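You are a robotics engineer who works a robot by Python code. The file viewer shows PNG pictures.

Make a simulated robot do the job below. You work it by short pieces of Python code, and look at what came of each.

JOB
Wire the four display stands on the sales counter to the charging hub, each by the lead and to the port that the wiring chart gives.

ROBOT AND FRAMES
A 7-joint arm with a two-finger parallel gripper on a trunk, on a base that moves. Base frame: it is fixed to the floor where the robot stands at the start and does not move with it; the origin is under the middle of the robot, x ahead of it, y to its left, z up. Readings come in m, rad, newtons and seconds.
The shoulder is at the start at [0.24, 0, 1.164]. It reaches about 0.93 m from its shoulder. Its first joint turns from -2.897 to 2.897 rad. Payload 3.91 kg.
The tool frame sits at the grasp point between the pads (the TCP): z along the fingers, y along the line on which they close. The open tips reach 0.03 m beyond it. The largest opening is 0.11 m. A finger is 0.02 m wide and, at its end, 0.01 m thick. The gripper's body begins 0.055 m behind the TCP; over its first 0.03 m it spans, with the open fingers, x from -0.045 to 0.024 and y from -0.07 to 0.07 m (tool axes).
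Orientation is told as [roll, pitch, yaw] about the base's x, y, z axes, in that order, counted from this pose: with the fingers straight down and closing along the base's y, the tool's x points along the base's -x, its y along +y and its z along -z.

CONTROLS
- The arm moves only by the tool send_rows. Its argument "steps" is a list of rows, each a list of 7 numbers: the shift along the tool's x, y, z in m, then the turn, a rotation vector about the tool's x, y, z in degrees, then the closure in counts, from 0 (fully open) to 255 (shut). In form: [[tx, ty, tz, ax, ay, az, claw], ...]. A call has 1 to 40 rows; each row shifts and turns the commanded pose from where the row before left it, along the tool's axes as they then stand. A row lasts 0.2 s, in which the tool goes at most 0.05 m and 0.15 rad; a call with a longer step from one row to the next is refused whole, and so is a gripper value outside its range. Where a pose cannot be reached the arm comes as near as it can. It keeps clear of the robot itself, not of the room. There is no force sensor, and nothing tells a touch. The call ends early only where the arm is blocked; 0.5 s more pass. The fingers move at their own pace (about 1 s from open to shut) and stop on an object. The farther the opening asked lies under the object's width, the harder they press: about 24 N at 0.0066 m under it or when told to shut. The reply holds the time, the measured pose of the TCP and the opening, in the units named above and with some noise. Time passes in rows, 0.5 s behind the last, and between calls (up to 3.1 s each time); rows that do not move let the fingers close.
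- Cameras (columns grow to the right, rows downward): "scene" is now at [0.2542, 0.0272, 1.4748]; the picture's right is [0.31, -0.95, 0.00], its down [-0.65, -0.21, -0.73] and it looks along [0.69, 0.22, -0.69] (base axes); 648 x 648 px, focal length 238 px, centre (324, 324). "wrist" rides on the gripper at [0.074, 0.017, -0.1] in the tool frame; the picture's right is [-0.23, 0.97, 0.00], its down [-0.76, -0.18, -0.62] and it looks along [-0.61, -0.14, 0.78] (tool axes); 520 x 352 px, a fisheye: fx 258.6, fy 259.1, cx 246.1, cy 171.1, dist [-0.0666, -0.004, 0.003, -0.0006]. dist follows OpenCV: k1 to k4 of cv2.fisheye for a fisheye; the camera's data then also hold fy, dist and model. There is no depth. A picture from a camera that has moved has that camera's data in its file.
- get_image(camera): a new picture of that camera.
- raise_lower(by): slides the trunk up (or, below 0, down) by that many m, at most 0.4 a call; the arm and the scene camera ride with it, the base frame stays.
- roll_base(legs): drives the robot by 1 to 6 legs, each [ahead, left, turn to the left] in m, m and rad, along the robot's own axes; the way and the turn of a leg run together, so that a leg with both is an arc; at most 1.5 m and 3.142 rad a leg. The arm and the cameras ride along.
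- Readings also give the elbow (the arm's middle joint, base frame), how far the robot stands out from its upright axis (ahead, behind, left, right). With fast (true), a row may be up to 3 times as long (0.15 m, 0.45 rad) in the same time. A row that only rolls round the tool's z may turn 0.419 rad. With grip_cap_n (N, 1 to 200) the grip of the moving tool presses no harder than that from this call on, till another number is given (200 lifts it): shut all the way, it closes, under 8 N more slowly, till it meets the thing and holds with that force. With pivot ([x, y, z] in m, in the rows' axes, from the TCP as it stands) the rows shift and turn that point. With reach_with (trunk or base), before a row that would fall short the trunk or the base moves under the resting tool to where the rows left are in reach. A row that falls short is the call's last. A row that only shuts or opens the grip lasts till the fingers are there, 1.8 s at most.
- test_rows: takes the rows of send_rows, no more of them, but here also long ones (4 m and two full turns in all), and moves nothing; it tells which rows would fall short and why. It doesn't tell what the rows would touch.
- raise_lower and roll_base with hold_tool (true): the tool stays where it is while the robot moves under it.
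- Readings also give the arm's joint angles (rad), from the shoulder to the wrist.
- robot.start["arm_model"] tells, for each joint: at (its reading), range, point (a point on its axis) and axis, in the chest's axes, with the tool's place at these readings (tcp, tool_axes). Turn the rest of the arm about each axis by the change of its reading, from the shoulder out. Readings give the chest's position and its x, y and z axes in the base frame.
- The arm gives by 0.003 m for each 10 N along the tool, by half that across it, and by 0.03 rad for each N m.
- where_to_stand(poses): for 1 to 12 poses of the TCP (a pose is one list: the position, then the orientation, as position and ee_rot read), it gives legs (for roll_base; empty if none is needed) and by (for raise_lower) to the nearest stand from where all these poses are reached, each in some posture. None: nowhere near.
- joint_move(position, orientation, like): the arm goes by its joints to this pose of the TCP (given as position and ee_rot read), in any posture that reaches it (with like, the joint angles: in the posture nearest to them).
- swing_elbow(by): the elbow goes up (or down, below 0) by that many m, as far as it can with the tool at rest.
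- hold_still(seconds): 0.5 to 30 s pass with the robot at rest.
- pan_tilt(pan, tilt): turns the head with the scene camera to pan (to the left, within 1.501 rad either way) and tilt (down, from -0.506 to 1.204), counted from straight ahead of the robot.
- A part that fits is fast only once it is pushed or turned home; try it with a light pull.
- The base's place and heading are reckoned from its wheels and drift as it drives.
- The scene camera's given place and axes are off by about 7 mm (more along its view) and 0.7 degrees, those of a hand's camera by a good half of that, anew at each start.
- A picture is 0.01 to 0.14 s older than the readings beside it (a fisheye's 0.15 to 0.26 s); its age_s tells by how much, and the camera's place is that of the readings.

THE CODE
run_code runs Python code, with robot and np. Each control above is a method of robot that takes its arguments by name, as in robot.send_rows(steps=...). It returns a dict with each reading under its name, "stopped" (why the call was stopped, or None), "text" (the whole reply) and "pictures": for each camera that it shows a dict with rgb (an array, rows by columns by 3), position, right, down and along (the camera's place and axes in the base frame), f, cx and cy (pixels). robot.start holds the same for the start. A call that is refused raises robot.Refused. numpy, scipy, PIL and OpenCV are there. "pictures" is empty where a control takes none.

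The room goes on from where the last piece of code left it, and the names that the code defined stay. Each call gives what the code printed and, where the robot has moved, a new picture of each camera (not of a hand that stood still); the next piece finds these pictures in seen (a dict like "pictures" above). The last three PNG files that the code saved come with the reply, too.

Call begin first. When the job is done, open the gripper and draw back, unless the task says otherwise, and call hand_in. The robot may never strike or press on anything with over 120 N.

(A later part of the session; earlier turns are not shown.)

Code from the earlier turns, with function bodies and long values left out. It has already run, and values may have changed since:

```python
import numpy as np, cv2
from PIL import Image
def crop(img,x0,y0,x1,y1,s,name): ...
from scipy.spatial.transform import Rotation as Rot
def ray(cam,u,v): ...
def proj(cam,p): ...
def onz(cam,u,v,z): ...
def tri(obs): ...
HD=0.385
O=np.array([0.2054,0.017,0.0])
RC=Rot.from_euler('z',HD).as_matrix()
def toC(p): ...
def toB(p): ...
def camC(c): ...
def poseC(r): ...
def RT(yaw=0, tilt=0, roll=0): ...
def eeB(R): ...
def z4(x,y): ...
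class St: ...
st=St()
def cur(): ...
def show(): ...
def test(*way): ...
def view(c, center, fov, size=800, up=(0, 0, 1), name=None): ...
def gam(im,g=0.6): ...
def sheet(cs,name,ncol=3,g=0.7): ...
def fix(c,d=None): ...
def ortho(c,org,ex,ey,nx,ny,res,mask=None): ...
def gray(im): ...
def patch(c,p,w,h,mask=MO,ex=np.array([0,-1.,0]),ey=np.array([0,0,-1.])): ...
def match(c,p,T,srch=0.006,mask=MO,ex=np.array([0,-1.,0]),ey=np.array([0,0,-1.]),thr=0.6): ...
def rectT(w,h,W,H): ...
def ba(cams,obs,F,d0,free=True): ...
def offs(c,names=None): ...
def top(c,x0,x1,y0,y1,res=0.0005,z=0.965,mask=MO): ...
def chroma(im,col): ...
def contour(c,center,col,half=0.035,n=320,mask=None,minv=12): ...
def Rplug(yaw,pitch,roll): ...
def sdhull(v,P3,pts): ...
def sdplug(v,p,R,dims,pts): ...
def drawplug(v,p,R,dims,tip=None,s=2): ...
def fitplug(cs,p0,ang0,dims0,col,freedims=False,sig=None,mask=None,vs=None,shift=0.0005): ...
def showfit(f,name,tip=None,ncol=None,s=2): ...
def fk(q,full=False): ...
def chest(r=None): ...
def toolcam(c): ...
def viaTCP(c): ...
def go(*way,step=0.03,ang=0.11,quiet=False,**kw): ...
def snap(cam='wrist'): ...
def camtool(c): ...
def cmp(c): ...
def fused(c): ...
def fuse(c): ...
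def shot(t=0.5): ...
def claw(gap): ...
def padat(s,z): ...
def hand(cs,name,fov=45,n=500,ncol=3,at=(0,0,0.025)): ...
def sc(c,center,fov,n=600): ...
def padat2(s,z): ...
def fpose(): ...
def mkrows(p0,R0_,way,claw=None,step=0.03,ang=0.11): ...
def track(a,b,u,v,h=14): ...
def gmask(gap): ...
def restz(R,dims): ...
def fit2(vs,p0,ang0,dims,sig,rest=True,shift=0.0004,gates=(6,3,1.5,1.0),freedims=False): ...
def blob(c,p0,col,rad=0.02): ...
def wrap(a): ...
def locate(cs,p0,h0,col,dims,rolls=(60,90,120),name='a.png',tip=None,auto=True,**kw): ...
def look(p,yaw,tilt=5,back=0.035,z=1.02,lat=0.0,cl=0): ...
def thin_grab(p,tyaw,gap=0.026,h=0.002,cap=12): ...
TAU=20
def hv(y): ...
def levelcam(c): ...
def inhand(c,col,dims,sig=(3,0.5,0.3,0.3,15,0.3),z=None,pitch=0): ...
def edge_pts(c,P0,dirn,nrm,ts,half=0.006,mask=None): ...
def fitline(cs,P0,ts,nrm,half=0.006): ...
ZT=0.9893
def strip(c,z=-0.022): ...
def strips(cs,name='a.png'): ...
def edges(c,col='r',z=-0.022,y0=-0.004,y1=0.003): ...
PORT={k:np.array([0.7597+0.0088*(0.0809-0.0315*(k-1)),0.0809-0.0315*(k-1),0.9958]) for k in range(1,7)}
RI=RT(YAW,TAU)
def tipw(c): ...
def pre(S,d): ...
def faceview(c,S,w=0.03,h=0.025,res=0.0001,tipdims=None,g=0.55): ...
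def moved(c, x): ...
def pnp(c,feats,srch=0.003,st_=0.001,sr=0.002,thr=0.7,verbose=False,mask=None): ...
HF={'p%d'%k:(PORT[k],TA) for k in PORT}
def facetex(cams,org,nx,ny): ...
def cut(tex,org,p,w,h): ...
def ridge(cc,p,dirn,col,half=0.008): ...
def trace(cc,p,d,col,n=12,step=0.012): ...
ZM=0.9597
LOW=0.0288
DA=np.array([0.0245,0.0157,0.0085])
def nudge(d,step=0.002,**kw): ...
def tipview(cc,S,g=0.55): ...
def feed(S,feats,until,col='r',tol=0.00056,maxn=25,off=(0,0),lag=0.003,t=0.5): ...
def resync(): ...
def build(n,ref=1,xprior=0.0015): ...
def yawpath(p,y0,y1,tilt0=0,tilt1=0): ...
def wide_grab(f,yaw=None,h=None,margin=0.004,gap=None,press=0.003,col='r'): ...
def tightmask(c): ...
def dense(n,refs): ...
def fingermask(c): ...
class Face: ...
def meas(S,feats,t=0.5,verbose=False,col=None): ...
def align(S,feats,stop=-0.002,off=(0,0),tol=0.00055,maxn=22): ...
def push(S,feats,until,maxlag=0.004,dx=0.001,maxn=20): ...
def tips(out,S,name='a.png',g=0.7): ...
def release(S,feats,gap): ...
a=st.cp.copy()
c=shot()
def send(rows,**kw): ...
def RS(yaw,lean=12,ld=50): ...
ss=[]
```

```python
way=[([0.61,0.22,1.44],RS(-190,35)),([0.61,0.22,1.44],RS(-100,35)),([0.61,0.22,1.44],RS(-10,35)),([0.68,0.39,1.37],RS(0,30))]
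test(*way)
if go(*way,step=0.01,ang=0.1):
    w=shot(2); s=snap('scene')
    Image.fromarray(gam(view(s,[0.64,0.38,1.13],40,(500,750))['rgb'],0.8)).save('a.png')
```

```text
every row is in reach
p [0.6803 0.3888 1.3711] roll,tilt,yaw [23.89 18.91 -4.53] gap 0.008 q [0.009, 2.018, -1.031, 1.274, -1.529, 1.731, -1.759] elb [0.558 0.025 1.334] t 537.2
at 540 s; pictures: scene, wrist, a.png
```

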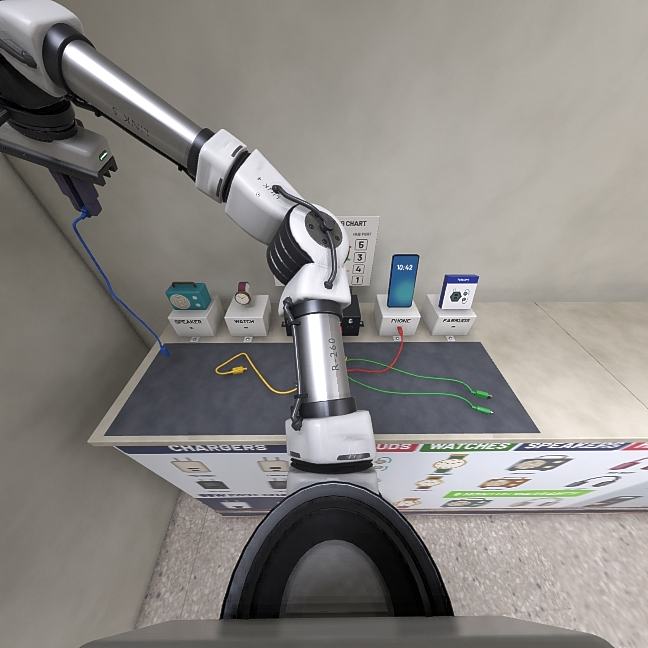

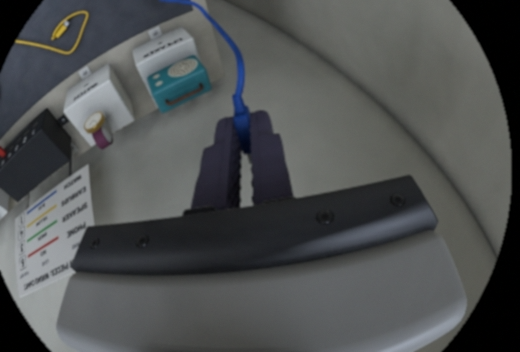

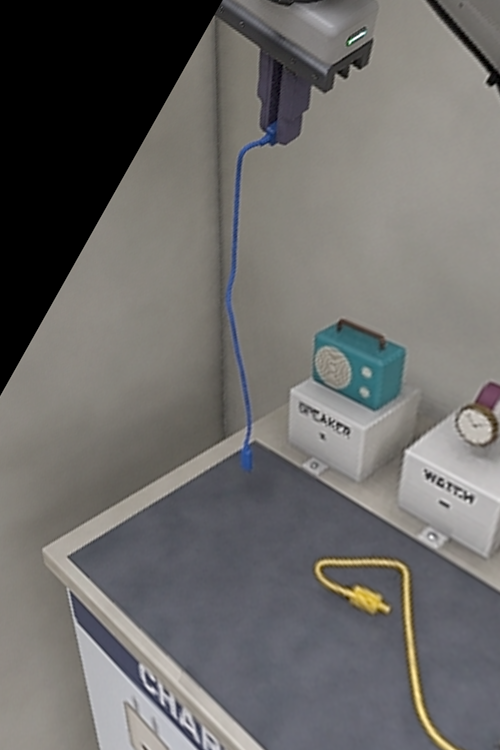

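```python
way=[([0.69,0.40,1.338],RS(0,20)),([0.62,0.39,1.295],RS(0,8)),([0.57,0.38,1.21],RT(0,0)),([0.56,0.35,1.13],RT(0,0)),([0.61,0.32,1.05],RT(0,0)),([0.67,0.315,1.01],RT(0,0)),([0.675,0.315,ZT+0.003],RT(0,0))]
if go(*way,step=0.008,ang=0.05):
    cs=[shot()]
    send([[0,0,0,0,0,0,claw(0.04)]]); cs.append(shot())
    go(([0.67,0.315,1.03],RT(0,0)),step=0.01); cs.append(shot())
    go(([0.62,0.34,1.07],RT(0,0),0)); c=shot()
    hand(cs,'a.png')
```

```text
p [0.6752 0.3129 0.9931] roll,tilt,yaw [ 0.23 -0.   -0.  ] gap 0.008 q [0.201, 1.644, -1.543, 1.662, -1.496, 1.588, -1.686] elb [ 0.597 -0.04   1.187] t 554.5
p [0.67   0.3132 1.0303] roll,tilt,yaw [-0.29  0.11 -0.06] gap 0.04 q [0.201, 1.695, -1.496, 1.663, -1.442, 1.639, -1.676] elb [ 0.6   -0.04   1.208] t 557.7
p [0.6207 0.3373 1.0697] roll,tilt,yaw [-0.34  0.23 -0.23] gap 0.11 q [0.148, 1.756, -1.436, 1.728, -1.37, 1.677, -1.543] elb [ 0.594 -0.02   1.234] t 559.5
at 560 s; pictures: scene, wrist, a.png
```

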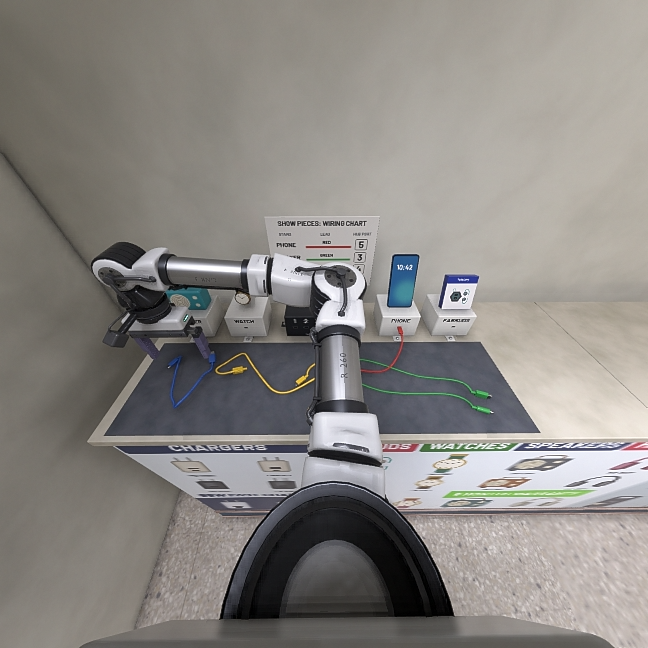

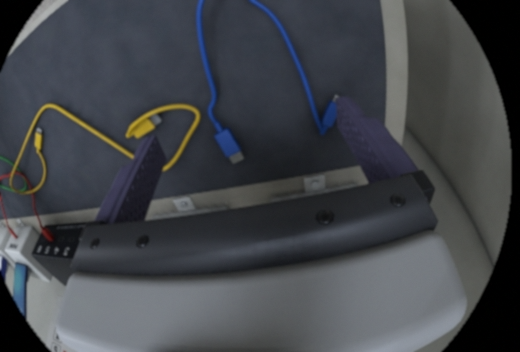

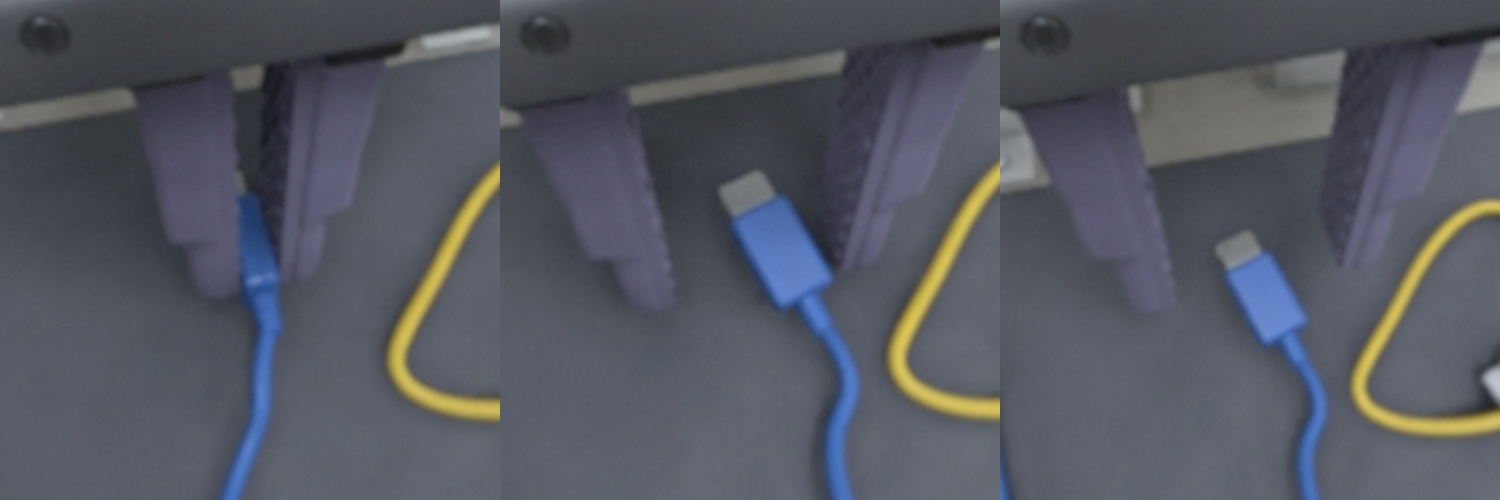

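```python
go(([0.64,0.16,1.12],RT(0,0))); c=shot()
go(([0.63,0.02,1.10],RT(0,0))); c_=shot()
def topg(c,x0,x1,y0,y1,res=0.0004,z=0.963):
    im=top(c,x0,x1,y0,y1,res,z,mask=gmask(c['gap'])); im=gam(im,0.8).copy()
    for y in np.arange(np.ceil(y0/0.05)*0.05,y1,0.05):
        u=int((y1-y)/res); cv2.line(im,(u,0),(u,10),(255,255,255),1); cv2.putText(im,'%.2f'%y,(u-15,24),0,0.45,(255,255,255),1)
    for x in np.arange(np.ceil(x0/0.05)*0.05,x1,0.05):
        v=int((x1-x)/res); cv2.line(im,(0,v),(10,v),(255,255,255),1); cv2.putText(im,'%.2f'%x,(12,v+4),0,0.45,(255,255,255),1)
    return im
Image.fromarray(topg(c,0.46,0.76,-0.12,0.46)).save('a.png'); Image.fromarray(topg(c_,0.46,0.76,-0.25,0.3)).save('b.png')
```

```text
p [0.6387 0.1586 1.122 ] roll,tilt,yaw [-0.23  0.23 -0.23] gap 0.11 q [0.635, 1.806, -1.286, 1.965, -1.244, 1.737, -1.756] elb [ 0.542 -0.182  1.255] t 561.9
p [0.6288 0.0197 1.1   ] roll,tilt,yaw [-0.23  0.23 -0.23] gap 0.11 q [1.035, 1.759, -1.269, 2.121, -1.255, 1.723, -2.007] elb [ 0.446 -0.289  1.239] t 563.9
at 564 s; pictures: scene, wrist, a.png, b.png
```

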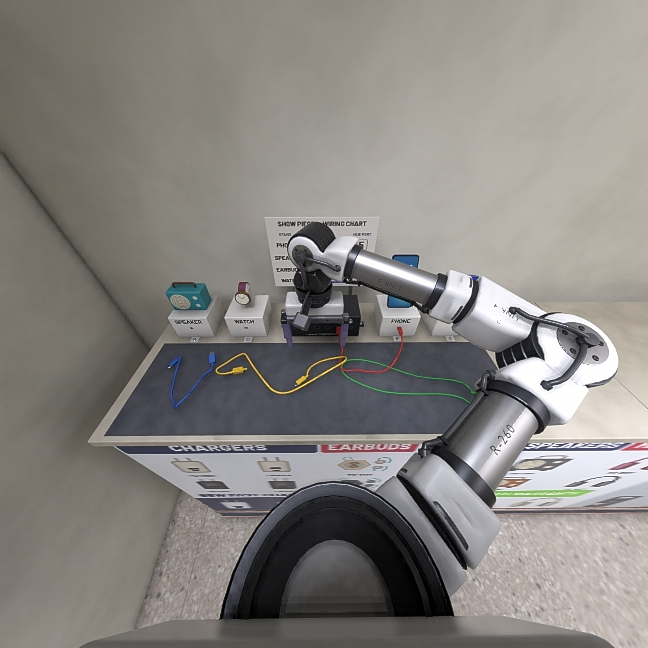

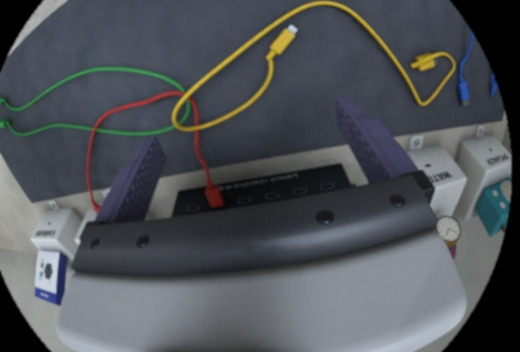

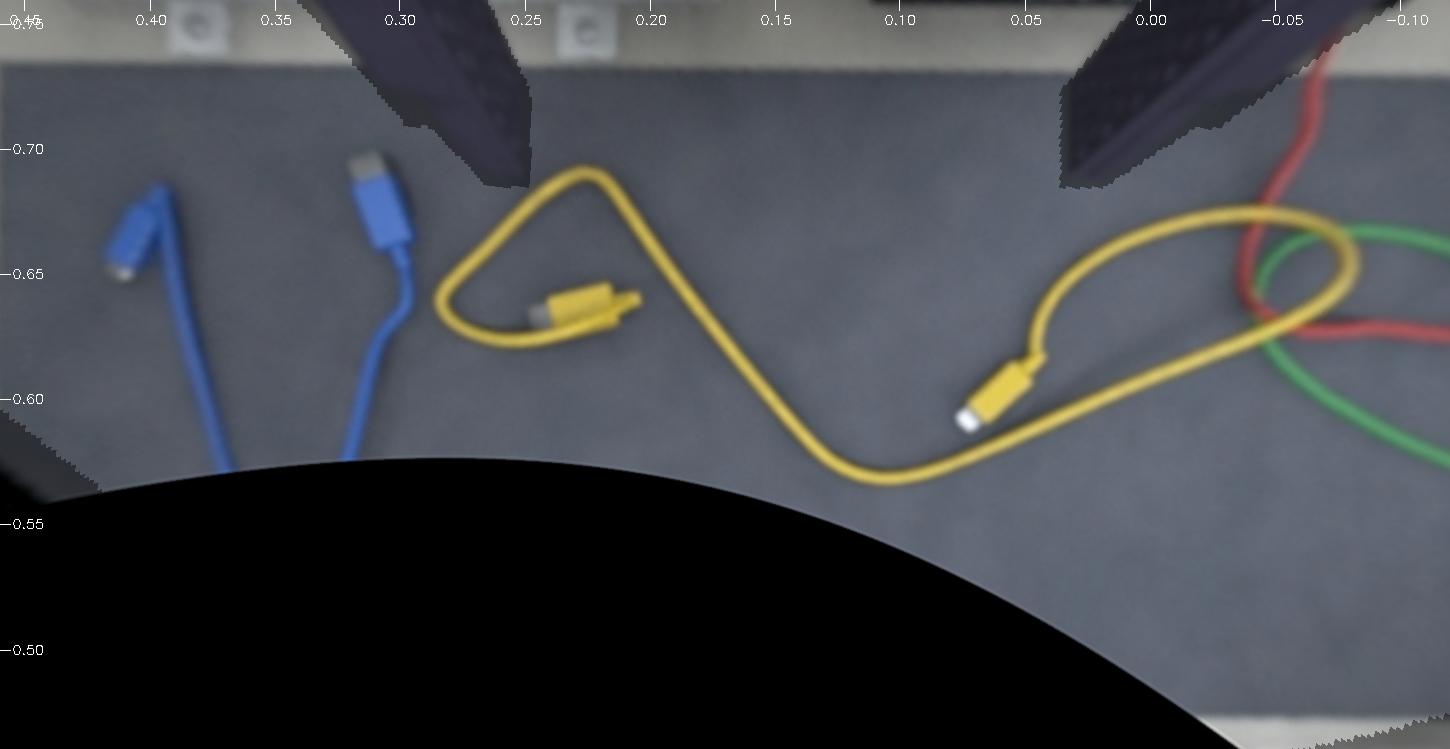

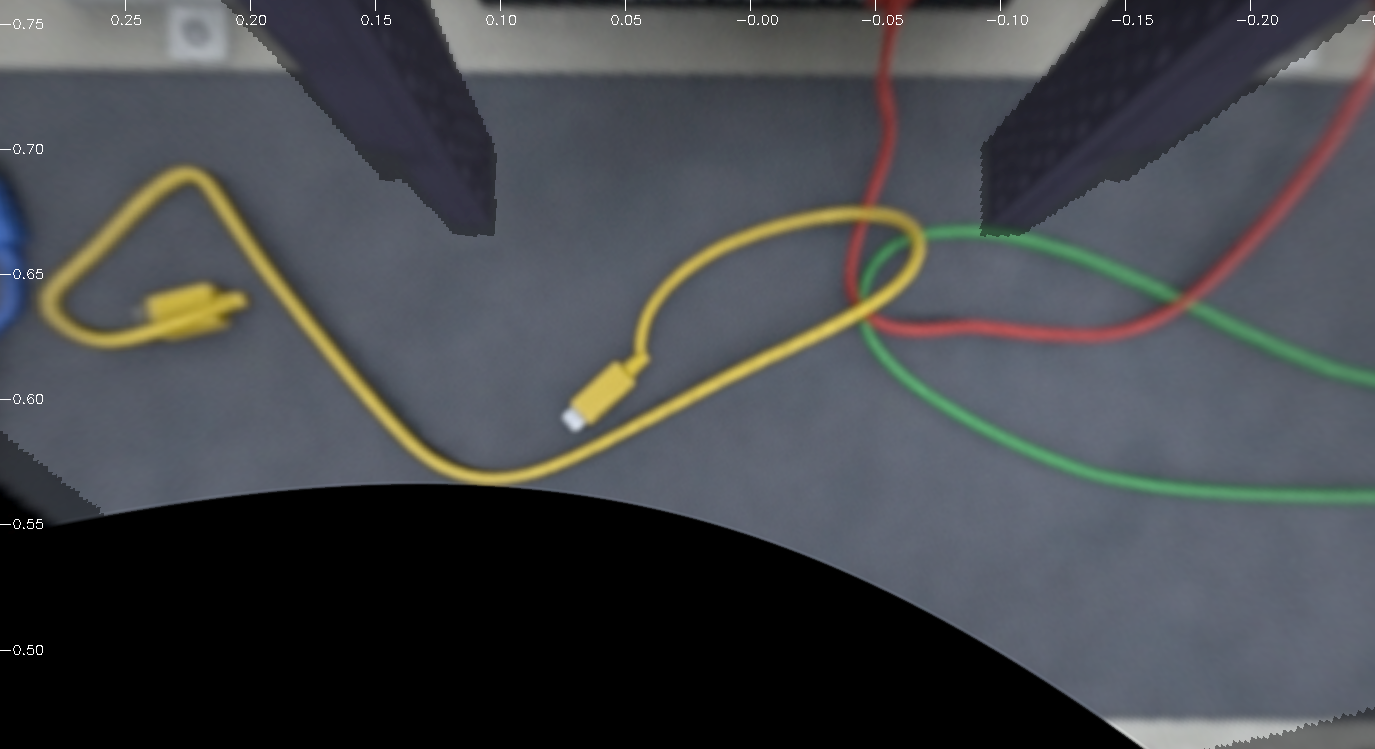

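```python
st.col='y'
go(*yawpath([0.59,0.10,1.08],0,-257),ang=0.14)
cs=thin_grab([0.570,0.096],-257,gap=0.016,h=0.0005,cap=12)
ss=[]
way=[([0.58,0.10,1.12],RT(-257,0)),([0.59,0.10,1.25],RT(-230,0))]
if st.r['finger_gap']>0.002 and go(*way,step=0.01):
    shot(); ss.append(snap('scene'))
    if go(([0.60,0.08,1.36],RS(-200,20)),([0.61,0.06,1.45],RS(-180,42)),step=0.01,ang=0.06): shot(1); ss.append(snap('scene'))
    Image.fromarray(np.hstack([gam(view(c,[0.58,0.08,1.15],45,(500,750))['rgb'],0.8) for c in ss])).save('a.png')
```

```text
p [0.5888 0.0989 1.0802] roll,tilt,yaw [  0.06  -0.06 102.5 ] gap 0.11 q [0.908, 1.962, -1.386, 2.215, -1.15, 1.478, 2.67] elb [ 0.471 -0.24   1.306] t 571.5
gap 0.0037
p [0.59   0.0984 1.2503] roll,tilt,yaw [  0.06   0.06 129.43] gap 0.0037 q [0.846, 2.009, -1.028, 1.932, -0.942, 1.862, 2.178] elb [ 0.47  -0.221  1.332] t 582.9
p [0.6083 0.0594 1.4511] roll,tilt,yaw [-34.43 -25.67 171.55] gap 0.0037 q [0.899, 1.915, -0.508, 1.714, -1.145, 1.77, 1.203] elb [ 0.456 -0.247  1.31 ] t 588.4
at 590 s; pictures: scene, wrist, a.png
```

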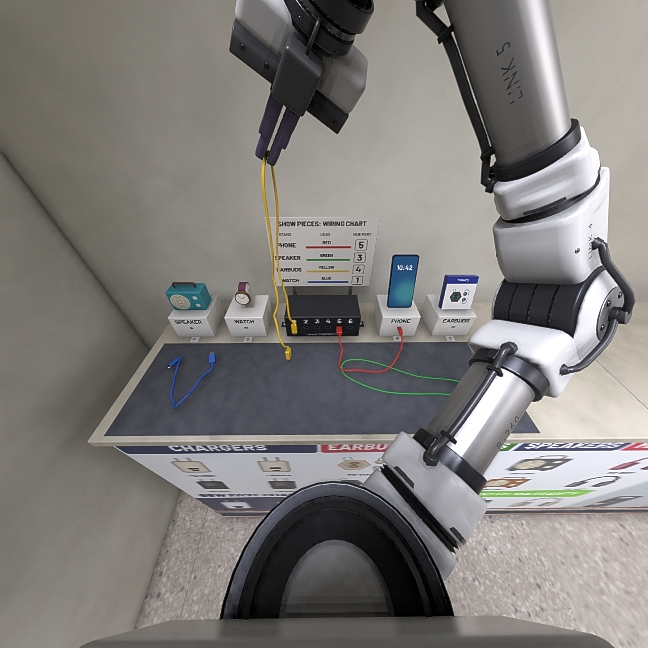

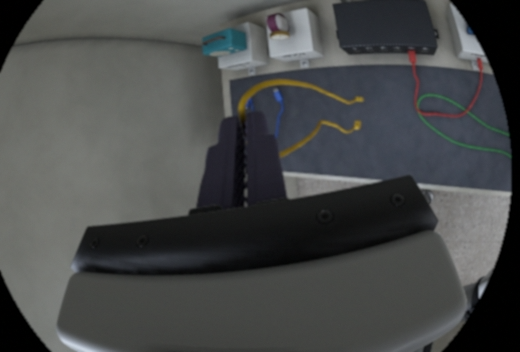

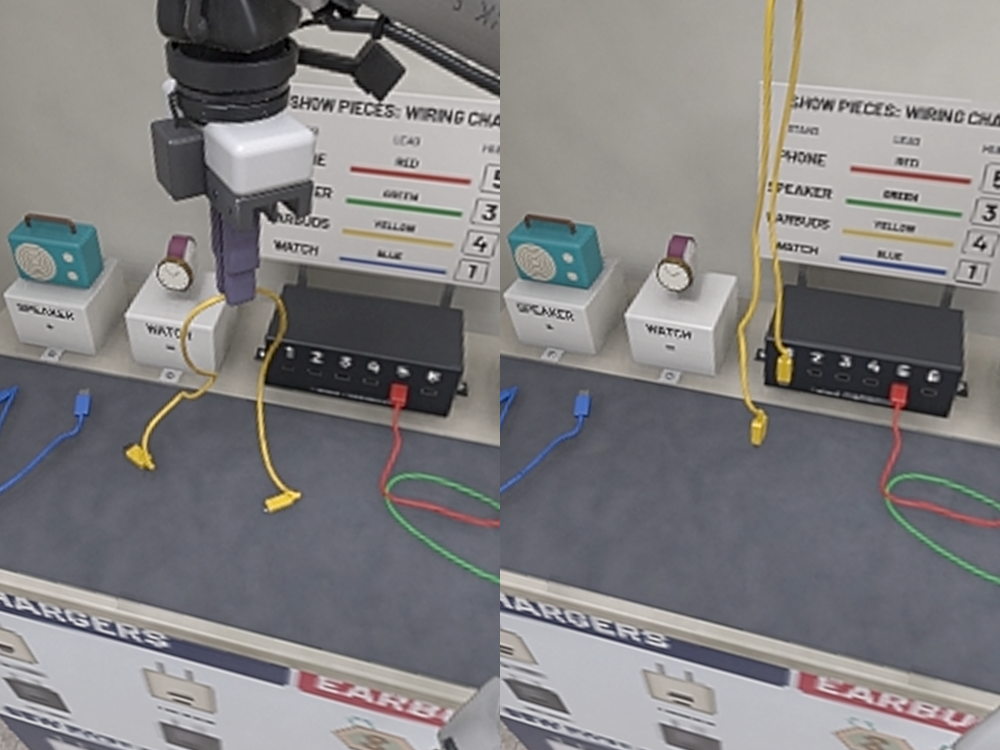

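```python
w=fix(fuse(st.log[-2])); s=ss[-1]; print(w['cam'],s['cam'])
print('A',tri([(s,288,354),(w,358,125)]),'C',tri([(s,294,328),(w,360,99)]),st.cp)
way=[([0.61,-0.08,1.46],RS(-180,42,25)),([0.60,-0.20,1.46],RS(-180,42,0))]
test(*way)
if go(*way,step=0.012,ang=0.06):
    r=robot.roll_base(legs=[[0,-0.3,0]]); st.r=r; print(r['text']); resync(); show()
```

```text
fixed scene
A (array([0.6002, 0.0797, 1.063 ]), [array([-1.3, -0.2]), array([1.4, 0. ])]) C (array([0.648 , 0.0667, 1.0972]), [array([-0.9, -0.1]), array([1.1, 0. ])]) [0.61 0.06 1.45]
every row is in reach
p [ 0.5971 -0.1988  1.4615] roll,tilt,yaw [  0.06 -42.11 179.63] gap 0.0037 q [1.484, 1.948, -0.539, 1.653, -1.319, 1.824, 0.466] elb [ 0.282 -0.322  1.319] t 595.2
t: 598.3
position: [0.943, -0.2131, 1.4587]
ee_rot: [0.0, 0.733, -2.76]
finger_gap: 0.0037
joint angles: [1.484, 1.948, -0.538, 1.653, -1.319, 1.824, 0.466]
elbow: [0.6985, -0.4434, 1.3254]
trunk travel left (down, up): [-0.676, 0.007]
robot x, y, heading: [0.313, -0.2564, 0.38]
stands out: [0.626, 0.34, 0.34, 0.388]
chest position: [0.4431, -0.2014, 1.1598]
chest axes: [[0.9282, 0.3721, 0.0], [-0.3721, 0.9282, -0.0004], [-0.0001, 0.0004, 1.0]]
head pan, tilt: [0.0, 0.752]
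p [ 0.5953 -0.4896  1.4595] roll,tilt,yaw [  0.   -42.   179.75] gap 0.0037 q [1.484, 1.948, -0.538, 1.653, -1.319, 1.824, 0.466] elb [ 0.283 -0.615  1.323] t 599.0
at 599 s; pictures: scene, wrist
```

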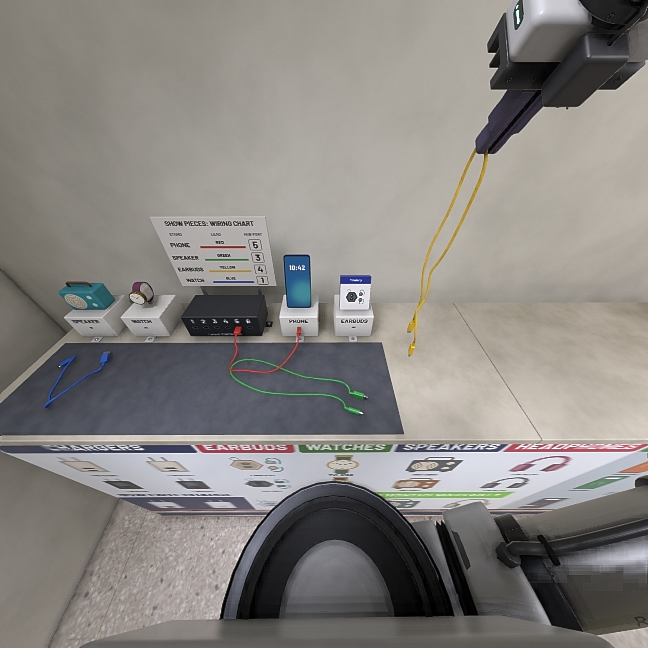

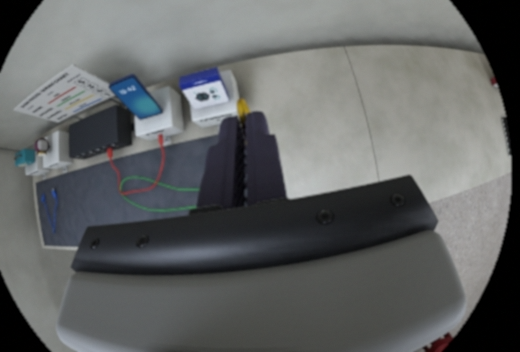

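```python
way=[([0.60,-0.45,1.385],RS(-180,25,0)),([0.60,-0.65,1.305],RS(-180,8,-20)),([0.60,-0.76,1.20],RT(-180,0)),([0.59,-0.84,1.06],RT(-180,0)),([0.585,-0.86,ZT+0.003],RT(-180,0))]
test(*way)
if go(*way,step=0.008,ang=0.05):
    send([[0,0,0,0,0,0,claw(0.025)]]); shot()
    go(([0.585,-0.85,1.06],RT(-180,0)),step=0.01)
    go(([0.58,-0.68,1.12],RT(-130,0),0),([0.64,-0.6,1.10],RT(-40,0))); c=shot()
    Image.fromarray(topg(c,0.46,0.76,-0.92,-0.40)).save('a.png')
```

```text
every row is in reach
p [ 0.5853 -0.8591  0.9917] roll,tilt,yaw [   0.11   -0.17 -179.85] gap 0.0037 q [1.524, 1.613, -1.531, 1.011, -1.557, 1.625, -0.518] elb [ 0.288 -0.65   1.176] t 619.2
p [ 0.5856 -0.8481  1.0603] roll,tilt,yaw [   0.11   -0.17 -179.91] gap 0.0248 q [1.524, 1.705, -1.482, 1.019, -1.503, 1.714, -0.499] elb [ 0.291 -0.648  1.21 ] t 622.3
p [ 0.6391 -0.5995  1.1013] roll,tilt,yaw [ -0.06   0.11 -40.11] gap 0.11 q [1.531, 1.777, -1.379, 1.714, -1.339, 1.73, -2.224] elb [ 0.287 -0.644  1.242] t 627.3
at 628 s; pictures: scene, wrist, a.png
```

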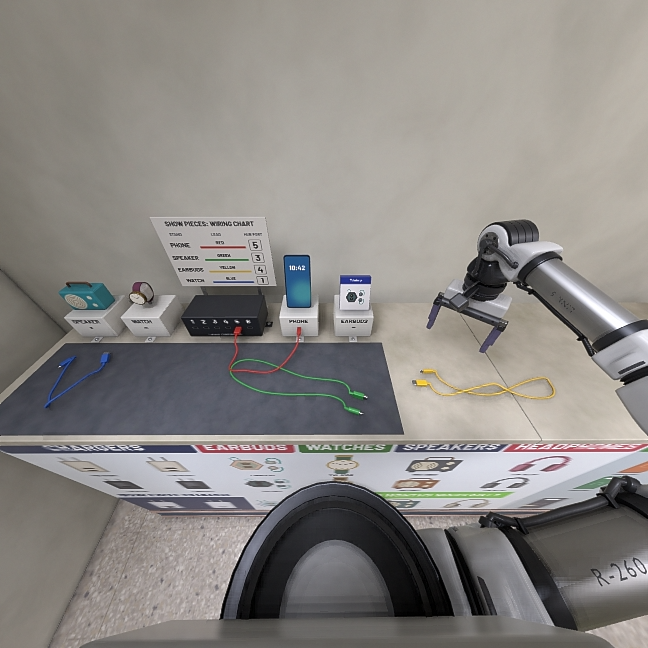

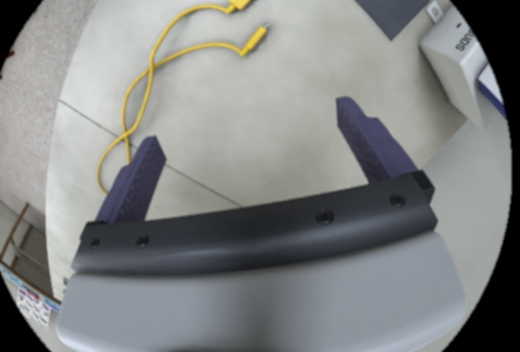

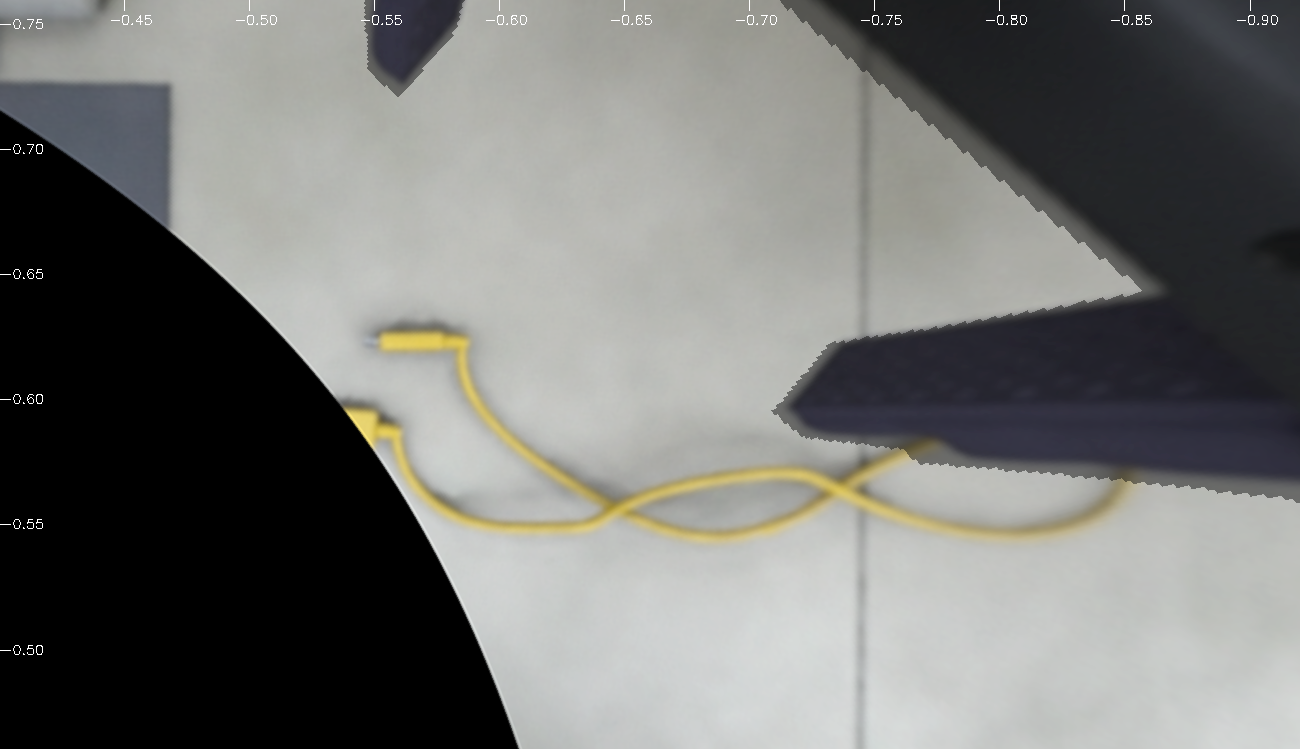

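```python
go(([0.60,-0.32,1.16],RT(0,10)),quiet=True)
r=robot.roll_base(legs=[[0,0.31,0]]); st.r=r; print(r['robot x, y, heading'],toC(r['chest position'])); resync(); show()
def register(poses,feats):
    global O,HD,RC
    xs=[]
    for p,R in poses:
        go((p,R),quiet=True); c=shot(); cc,x,n=pnp(c,feats,srch=0.012,st_=0.01,sr=0.02,verbose=True)
        if n>=6: xs.append((c['fp'],cc['fp'],x))
    return xs
xs=register([([0.70,0.03,1.04],RT(0,35)),([0.69,0.06,1.05],RT(-15,28)),([0.69,0.0,1.06],RT(10,30))],HF)
```

```text
[0.1997, 0.0358, 0.383] [0.1412 0.0184 1.1609]
p [ 0.6026 -0.0082  1.1607] roll,tilt,yaw [-0.   10.03  0.17] gap 0.11 q [1.295, 1.885, -1.098, 2.217, -1.18, 1.641, -2.122] elb [ 0.363 -0.299  1.286] t 633.9
pnp ['p1', 'p2', 'p3', 'p4', 'd1', 'd2', 'd3', 'd4', 'l1', 'l2', 'l3', 'l4', 't0', 't1', 't2', 't3', 't4'] [-3.61  2.85  0.31 -0.9  -1.89  1.04] sd [0.2  0.23 0.18] rms 0.08
pnp ['p1', 'p2', 'p3', 'p4', 'd1', 'd2', 'd3', 'd4', 'd5', 'l1', 'l2', 'l3', 'l4', 'l5', 't0', 't1', 't2', 't3', 't4'] [-2.7   1.34 -0.86 -2.09 -2.79 -0.66] sd [0.3  0.17 0.19] rms 0.11
pnp ['p2', 'p3', 'p4', 'd1', 'd2', 'd3', 'd4', 'd5', 'l1', 'l2', 'l3', 'l4', 'l5', 't0', 't1', 't2', 't3', 't4'] [-3.51  2.49 -0.63 -1.29 -2.9  -1.99] sd [0.24 0.27 0.18] rms 0.08
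at 640 s; pictures: scene, wrist
```

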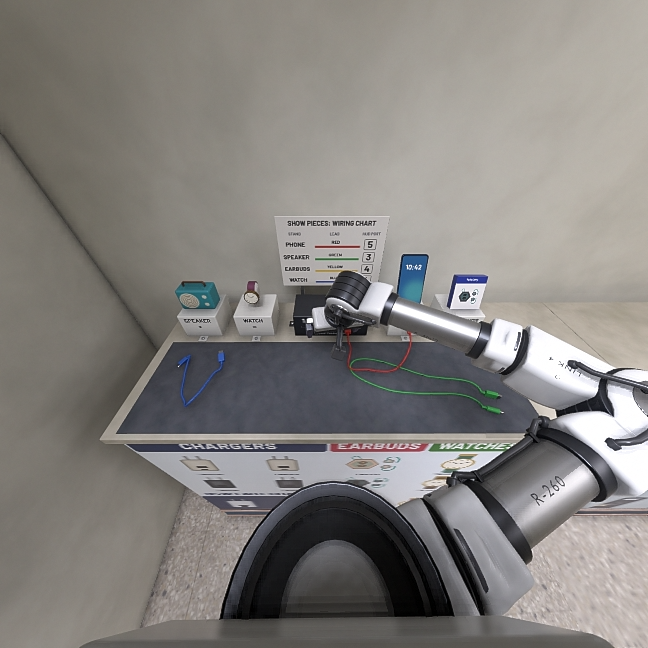

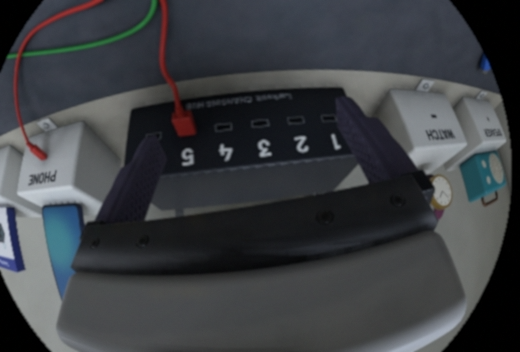

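```python
def shiftframe(d):
    global O
    d=np.array([d[0],d[1],0.0]); O=O-RC@d; st.cp=st.cp+d
shiftframe(np.mean([x[:3] for a,b,x in xs],0))
st.col='b'
go(([0.65,0.15,1.07],RT(0,10)),quiet=True)
pA=[0.677,0.307]
cs=[look(pA,-30,tilt=15,z=1.025),look(pA,50,tilt=15,z=1.025),look(pA,15,tilt=12,z=1.025)]
fA=locate(cs[::-1],pA,15,'b',DA,rolls=(0,20,-20),name='b.png')
if abs(fA['ang'][2])<15:
    cs=wide_grab(fA,col='b'); strips(cs)
show()
```

```text
{'p': array([0.6747, 0.3059, 0.9655]), 'ang': array([16.5917, 10.0255,  6.5438]), 'dims': array([0.0245, 0.0157, 0.0085]), 'sh': array([-0.0234,  0.1005,  1.4389,  0.1928, -2.1293, -0.191 ]), 'rms': np.float64(0.2710322640928354), 'n': 645}
[(7, 415), (7, 415), (-10, 385)]
height 0.0002858871786859882
light 0.0158
pressed 0.0158 7.674497859238433e-05 [35.6 26.7 -0.2]
lifted 0.0149 [31.7 26.3 -0.6]
p [0.6643 0.3003 1.0138] roll,tilt,yaw [ 0.06 20.23 16.73] gap 0.0149 q [0.382, 1.855, -1.628, 2.012, -1.686, 1.319, -1.759] elb [ 0.571 -0.079  1.26 ] t 661.7
at 662 s; pictures: scene, wrist, b.png, a.png
```

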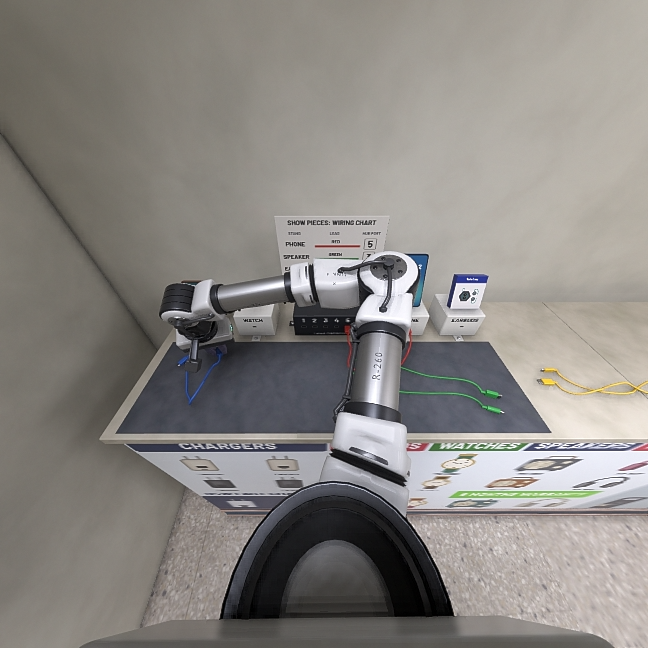

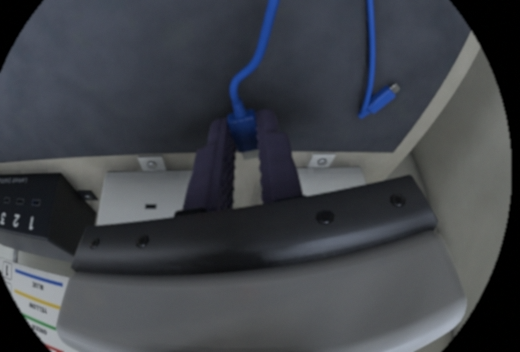

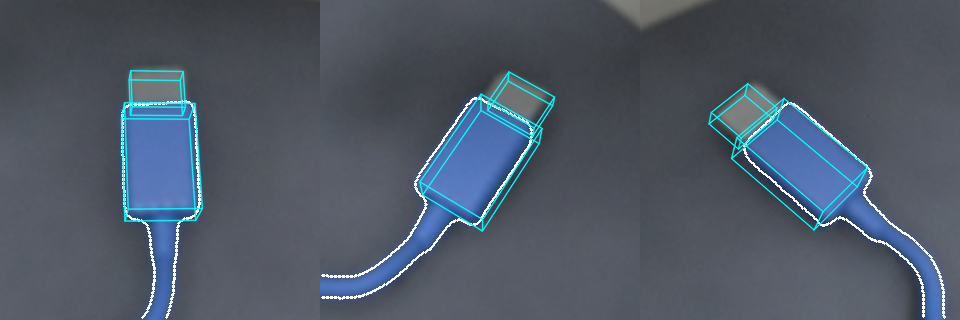

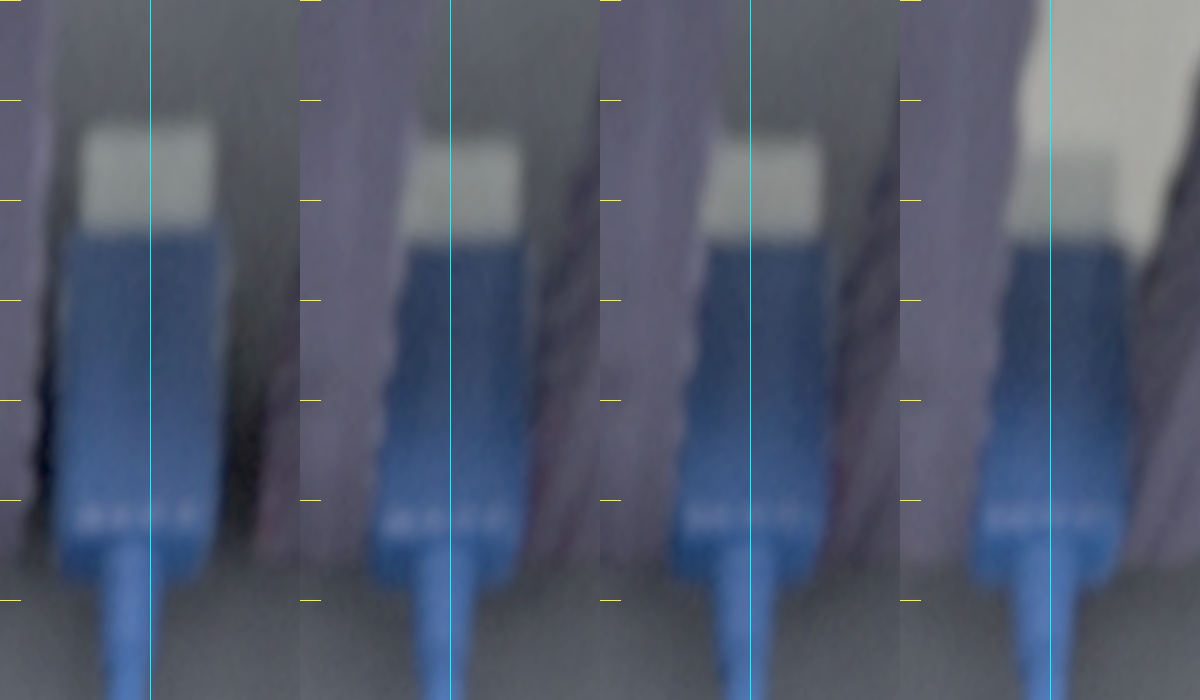

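```python
def relevel(h,col,back=0.0,gap=0.02):
    q=st.q;R=st.gR; hd=R[:,2]*[1,1,0]; hd/=np.linalg.norm(hd)
    go((q+[0,0,ZM+LOW+0.001],R),step=0.006,quiet=True)
    send([[0,0,0,0,0,0,claw(gap)]]); cs=[shot()]
    q=q-hd*back; st.q=q
    go((q+[0,0,ZM+LOW+h],R),step=0.003,quiet=True); c=shot(); print('height',c['fp'][2]-ZM-LOW)
    send([[0,0,0,0,0,0,255]],grip_cap_n=3); cs.append(shot(1)); print(st.r['finger_gap'],edges(cs[-1],col))
    go((q+[0,0,ZM+LOW-0.0035],R),step=0.0015,quiet=True); cs.append(shot()); print('pressed',st.r['finger_gap'],cs[-1]['fp'][2]-ZM-LOW,edges(cs[-1],col))
    send([[0,0,0,0,0,0,255]],grip_cap_n=200); shot(0.7)
    go((q+[0,0,ZM+LOW+0.025],R),step=0.005,quiet=True); cs.append(shot()); print('lifted',st.r['finger_gap'],edges(cs[-1],col))
    return cs
cs=relevel(0.006,'b'); strips(cs)
```

```text
height 0.005879521446240314
0.0157 [27.3 18.4 -7.7]
pressed 0.016 8.12909099339662e-05 [27.2 21.1 -1.5]
lifted 0.015 [26.4 21.1 -1.6]
at 674 s; pictures: scene, wrist, a.png
```

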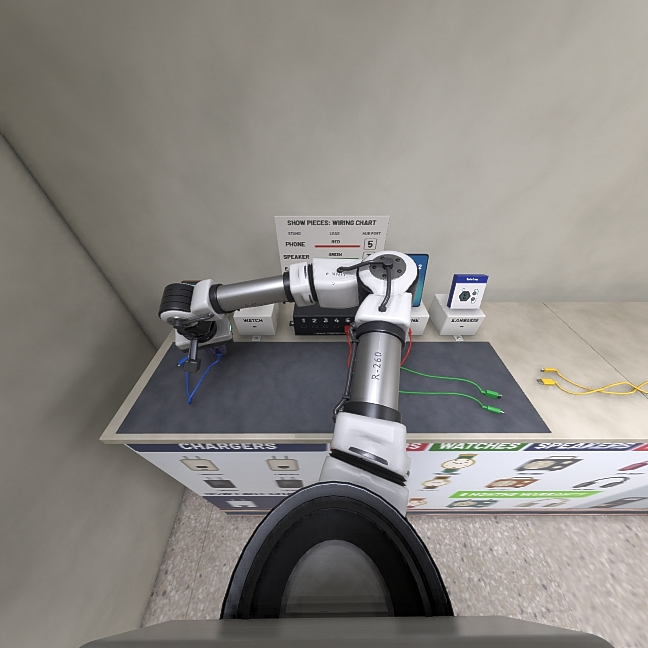

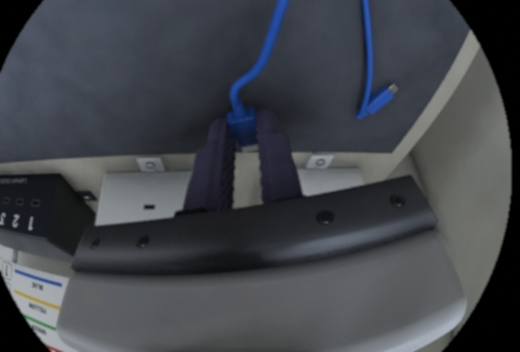

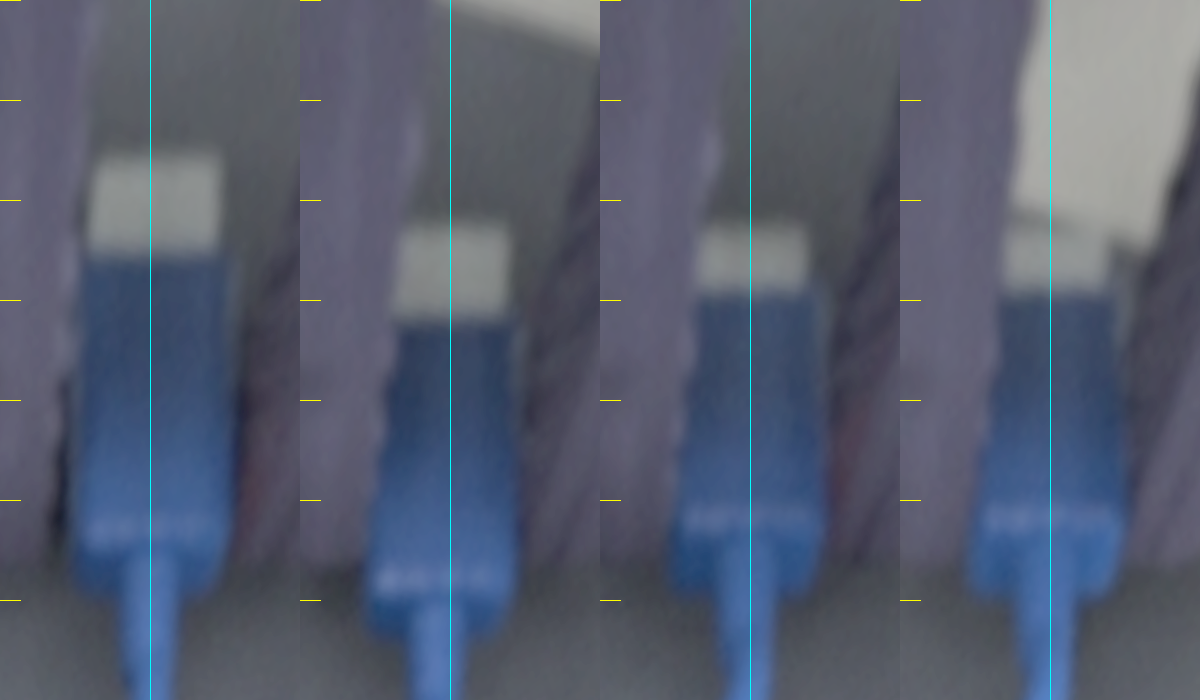

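```python
st.tip=np.array([0.0319,-0.0002,-0.0246]); S=PORT[1]
go(([0.65,0.27,1.05],RT(10,TAU)),([0.66,0.10,1.05],RI),(pre(S,0.03),RI),(pre(S,0.014),RI),step=0.012)
e=align(S,HF,stop=-0.004,off=(0.0002,0.0005),maxn=12); st.lag0=st.lag[0]; a=st.cc
Image.fromarray(tipview(a,S)).save('a.png')
```

```text
p [0.7144 0.08   1.0203] roll,tilt,yaw [ 0.29 20.23 -0.17] gap 0.015 q [0.929, 1.84, -1.573, 2.121, -1.676, 1.302, -1.897] elb [ 0.472 -0.238  1.254] t 680.0
tip [-14.19  -2.33  -0.03] cmd [-14.   0.   0.] fused [-14.   -2.   -0.2] ang [ 0.1 -0.2  0.3] n 9 gap 0.015 ed [21.3 -1.6]
tip [-10.91  -1.51   1.08] cmd [-10.    1.8   0. ] fused [-10.8  -0.7   0.6] ang [ 0.1 -0.2  0.2] n 10 gap 0.015 ed [21.6 -1.6]
tip [-7.31  0.43  0.84] cmd [-6.   3.  -0.4] fused [-7.6  1.5  0.8] ang [ 0.1 -0.2  0.2] n 11 gap 0.015 ed [21.6 -1.6]
tip [-3.97  0.46 -0.11] cmd [-4.   3.  -0.4] fused [-3.7  1.3 -0.2] ang [ 0.1 -0.3  0.2] n 13 gap 0.015 ed [21.9 -1.6]
tip [-3.83  0.34  0.82] cmd [-4.  3.  0.] fused [-3.5  0.7  0.7] ang [ 0.1 -0.3  0.2] n 14 gap 0.015 ed [21.2 -1.6]
at 685 s; pictures: scene, wrist, a.png
```

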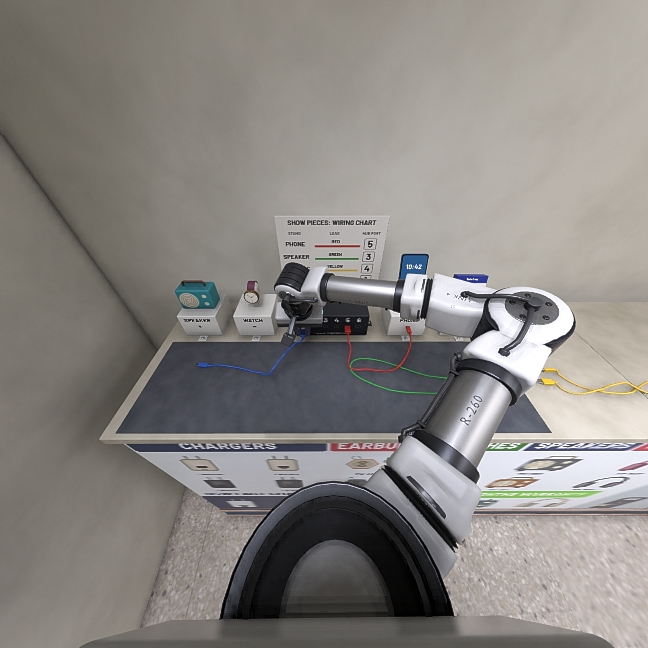

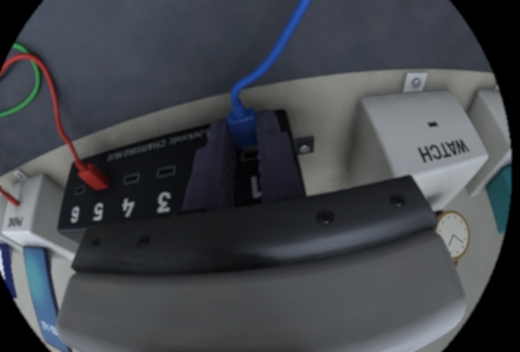

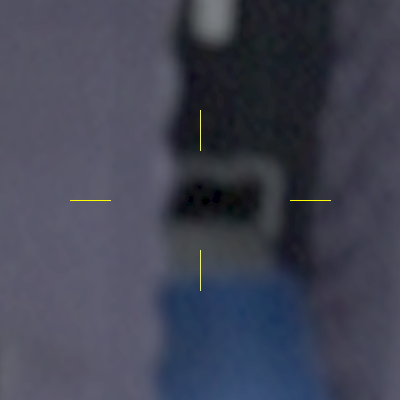

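```python
e,out=push(S,HF,0.004,maxlag=0.0045); tips(out,S,g=0.55)
```

```text
tip [-3.89  0.38  0.8 ] cmd [-3.  3.  0.] fused [-3.5  0.7  0.7] ang [ 0.1 -0.3  0.2] n 14 gap 0.015 ed [22.  -1.6]
tip [-2.07 -0.52  0.81] cmd [-2.  3.  0.] fused [-1.4  0.2  1.1] ang [ 0.1 -0.3  0.2] n 15 gap 0.015 ed [21.8 -1.6]
tip [-1.14  0.55  0.82] cmd [-1.  3.  0.] fused [-0.5  1.8  0.9] ang [ 0.1 -0.3  0.2] n 15 gap 0.015 ed [22.  -1.6]
tip [-0.15 -0.48  0.77] cmd [-0.  3.  0.] fused [0.4 0.4 1. ] ang [ 0.2 -0.2  0.2] n 15 gap 0.015 ed [21.9 -1.6]
tip [0.58 0.68 1.52] cmd [1. 3. 0.] fused [1.5 1.8 1.4] ang [ 0.2 -0.3  0.2] n 16 gap 0.015 ed [22.1 -1.8]
tip [0.58 0.67 1.51] cmd [2. 3. 0.] fused [1.5 1.8 1.4] ang [ 0.2 -0.3  0.2] n 16 gap 0.015 ed [22.  -1.8]
tip [0.87 0.75 1.64] cmd [3. 3. 0.] fused [1.9 2.  1.8] ang [ 0.1 -0.3  0.3] n 16 gap 0.015 ed [22.  -1.7]
tip [1.79 0.48 1.6 ] cmd [4. 3. 0.] fused [2.5 1.3 1.4] ang [ 0.1 -0.3  0.2] n 16 gap 0.015 ed [22.1 -1.8]
tip [2.41 0.27 1.54] cmd [5. 3. 0.] fused [3.1 0.6 1.4] ang [ 0.1 -0.2  0.2] n 16 gap 0.015 ed [22.  -1.8]
tip [2.43 0.29 1.67] cmd [6. 3. 0.] fused [3.  1.2 1.5] ang [ 0.1 -0.   0.2] n 16 gap 0.015 ed [22.  -1.8]
tip [2.49 0.3  1.68] cmd [7. 3. 0.] fused [3.2 0.9 1.6] ang [ 0.1 -0.1  0.3] n 16 gap 0.015 ed [22.1 -1.8]
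held back
at 696 s; pictures: scene, wrist, a.png
```

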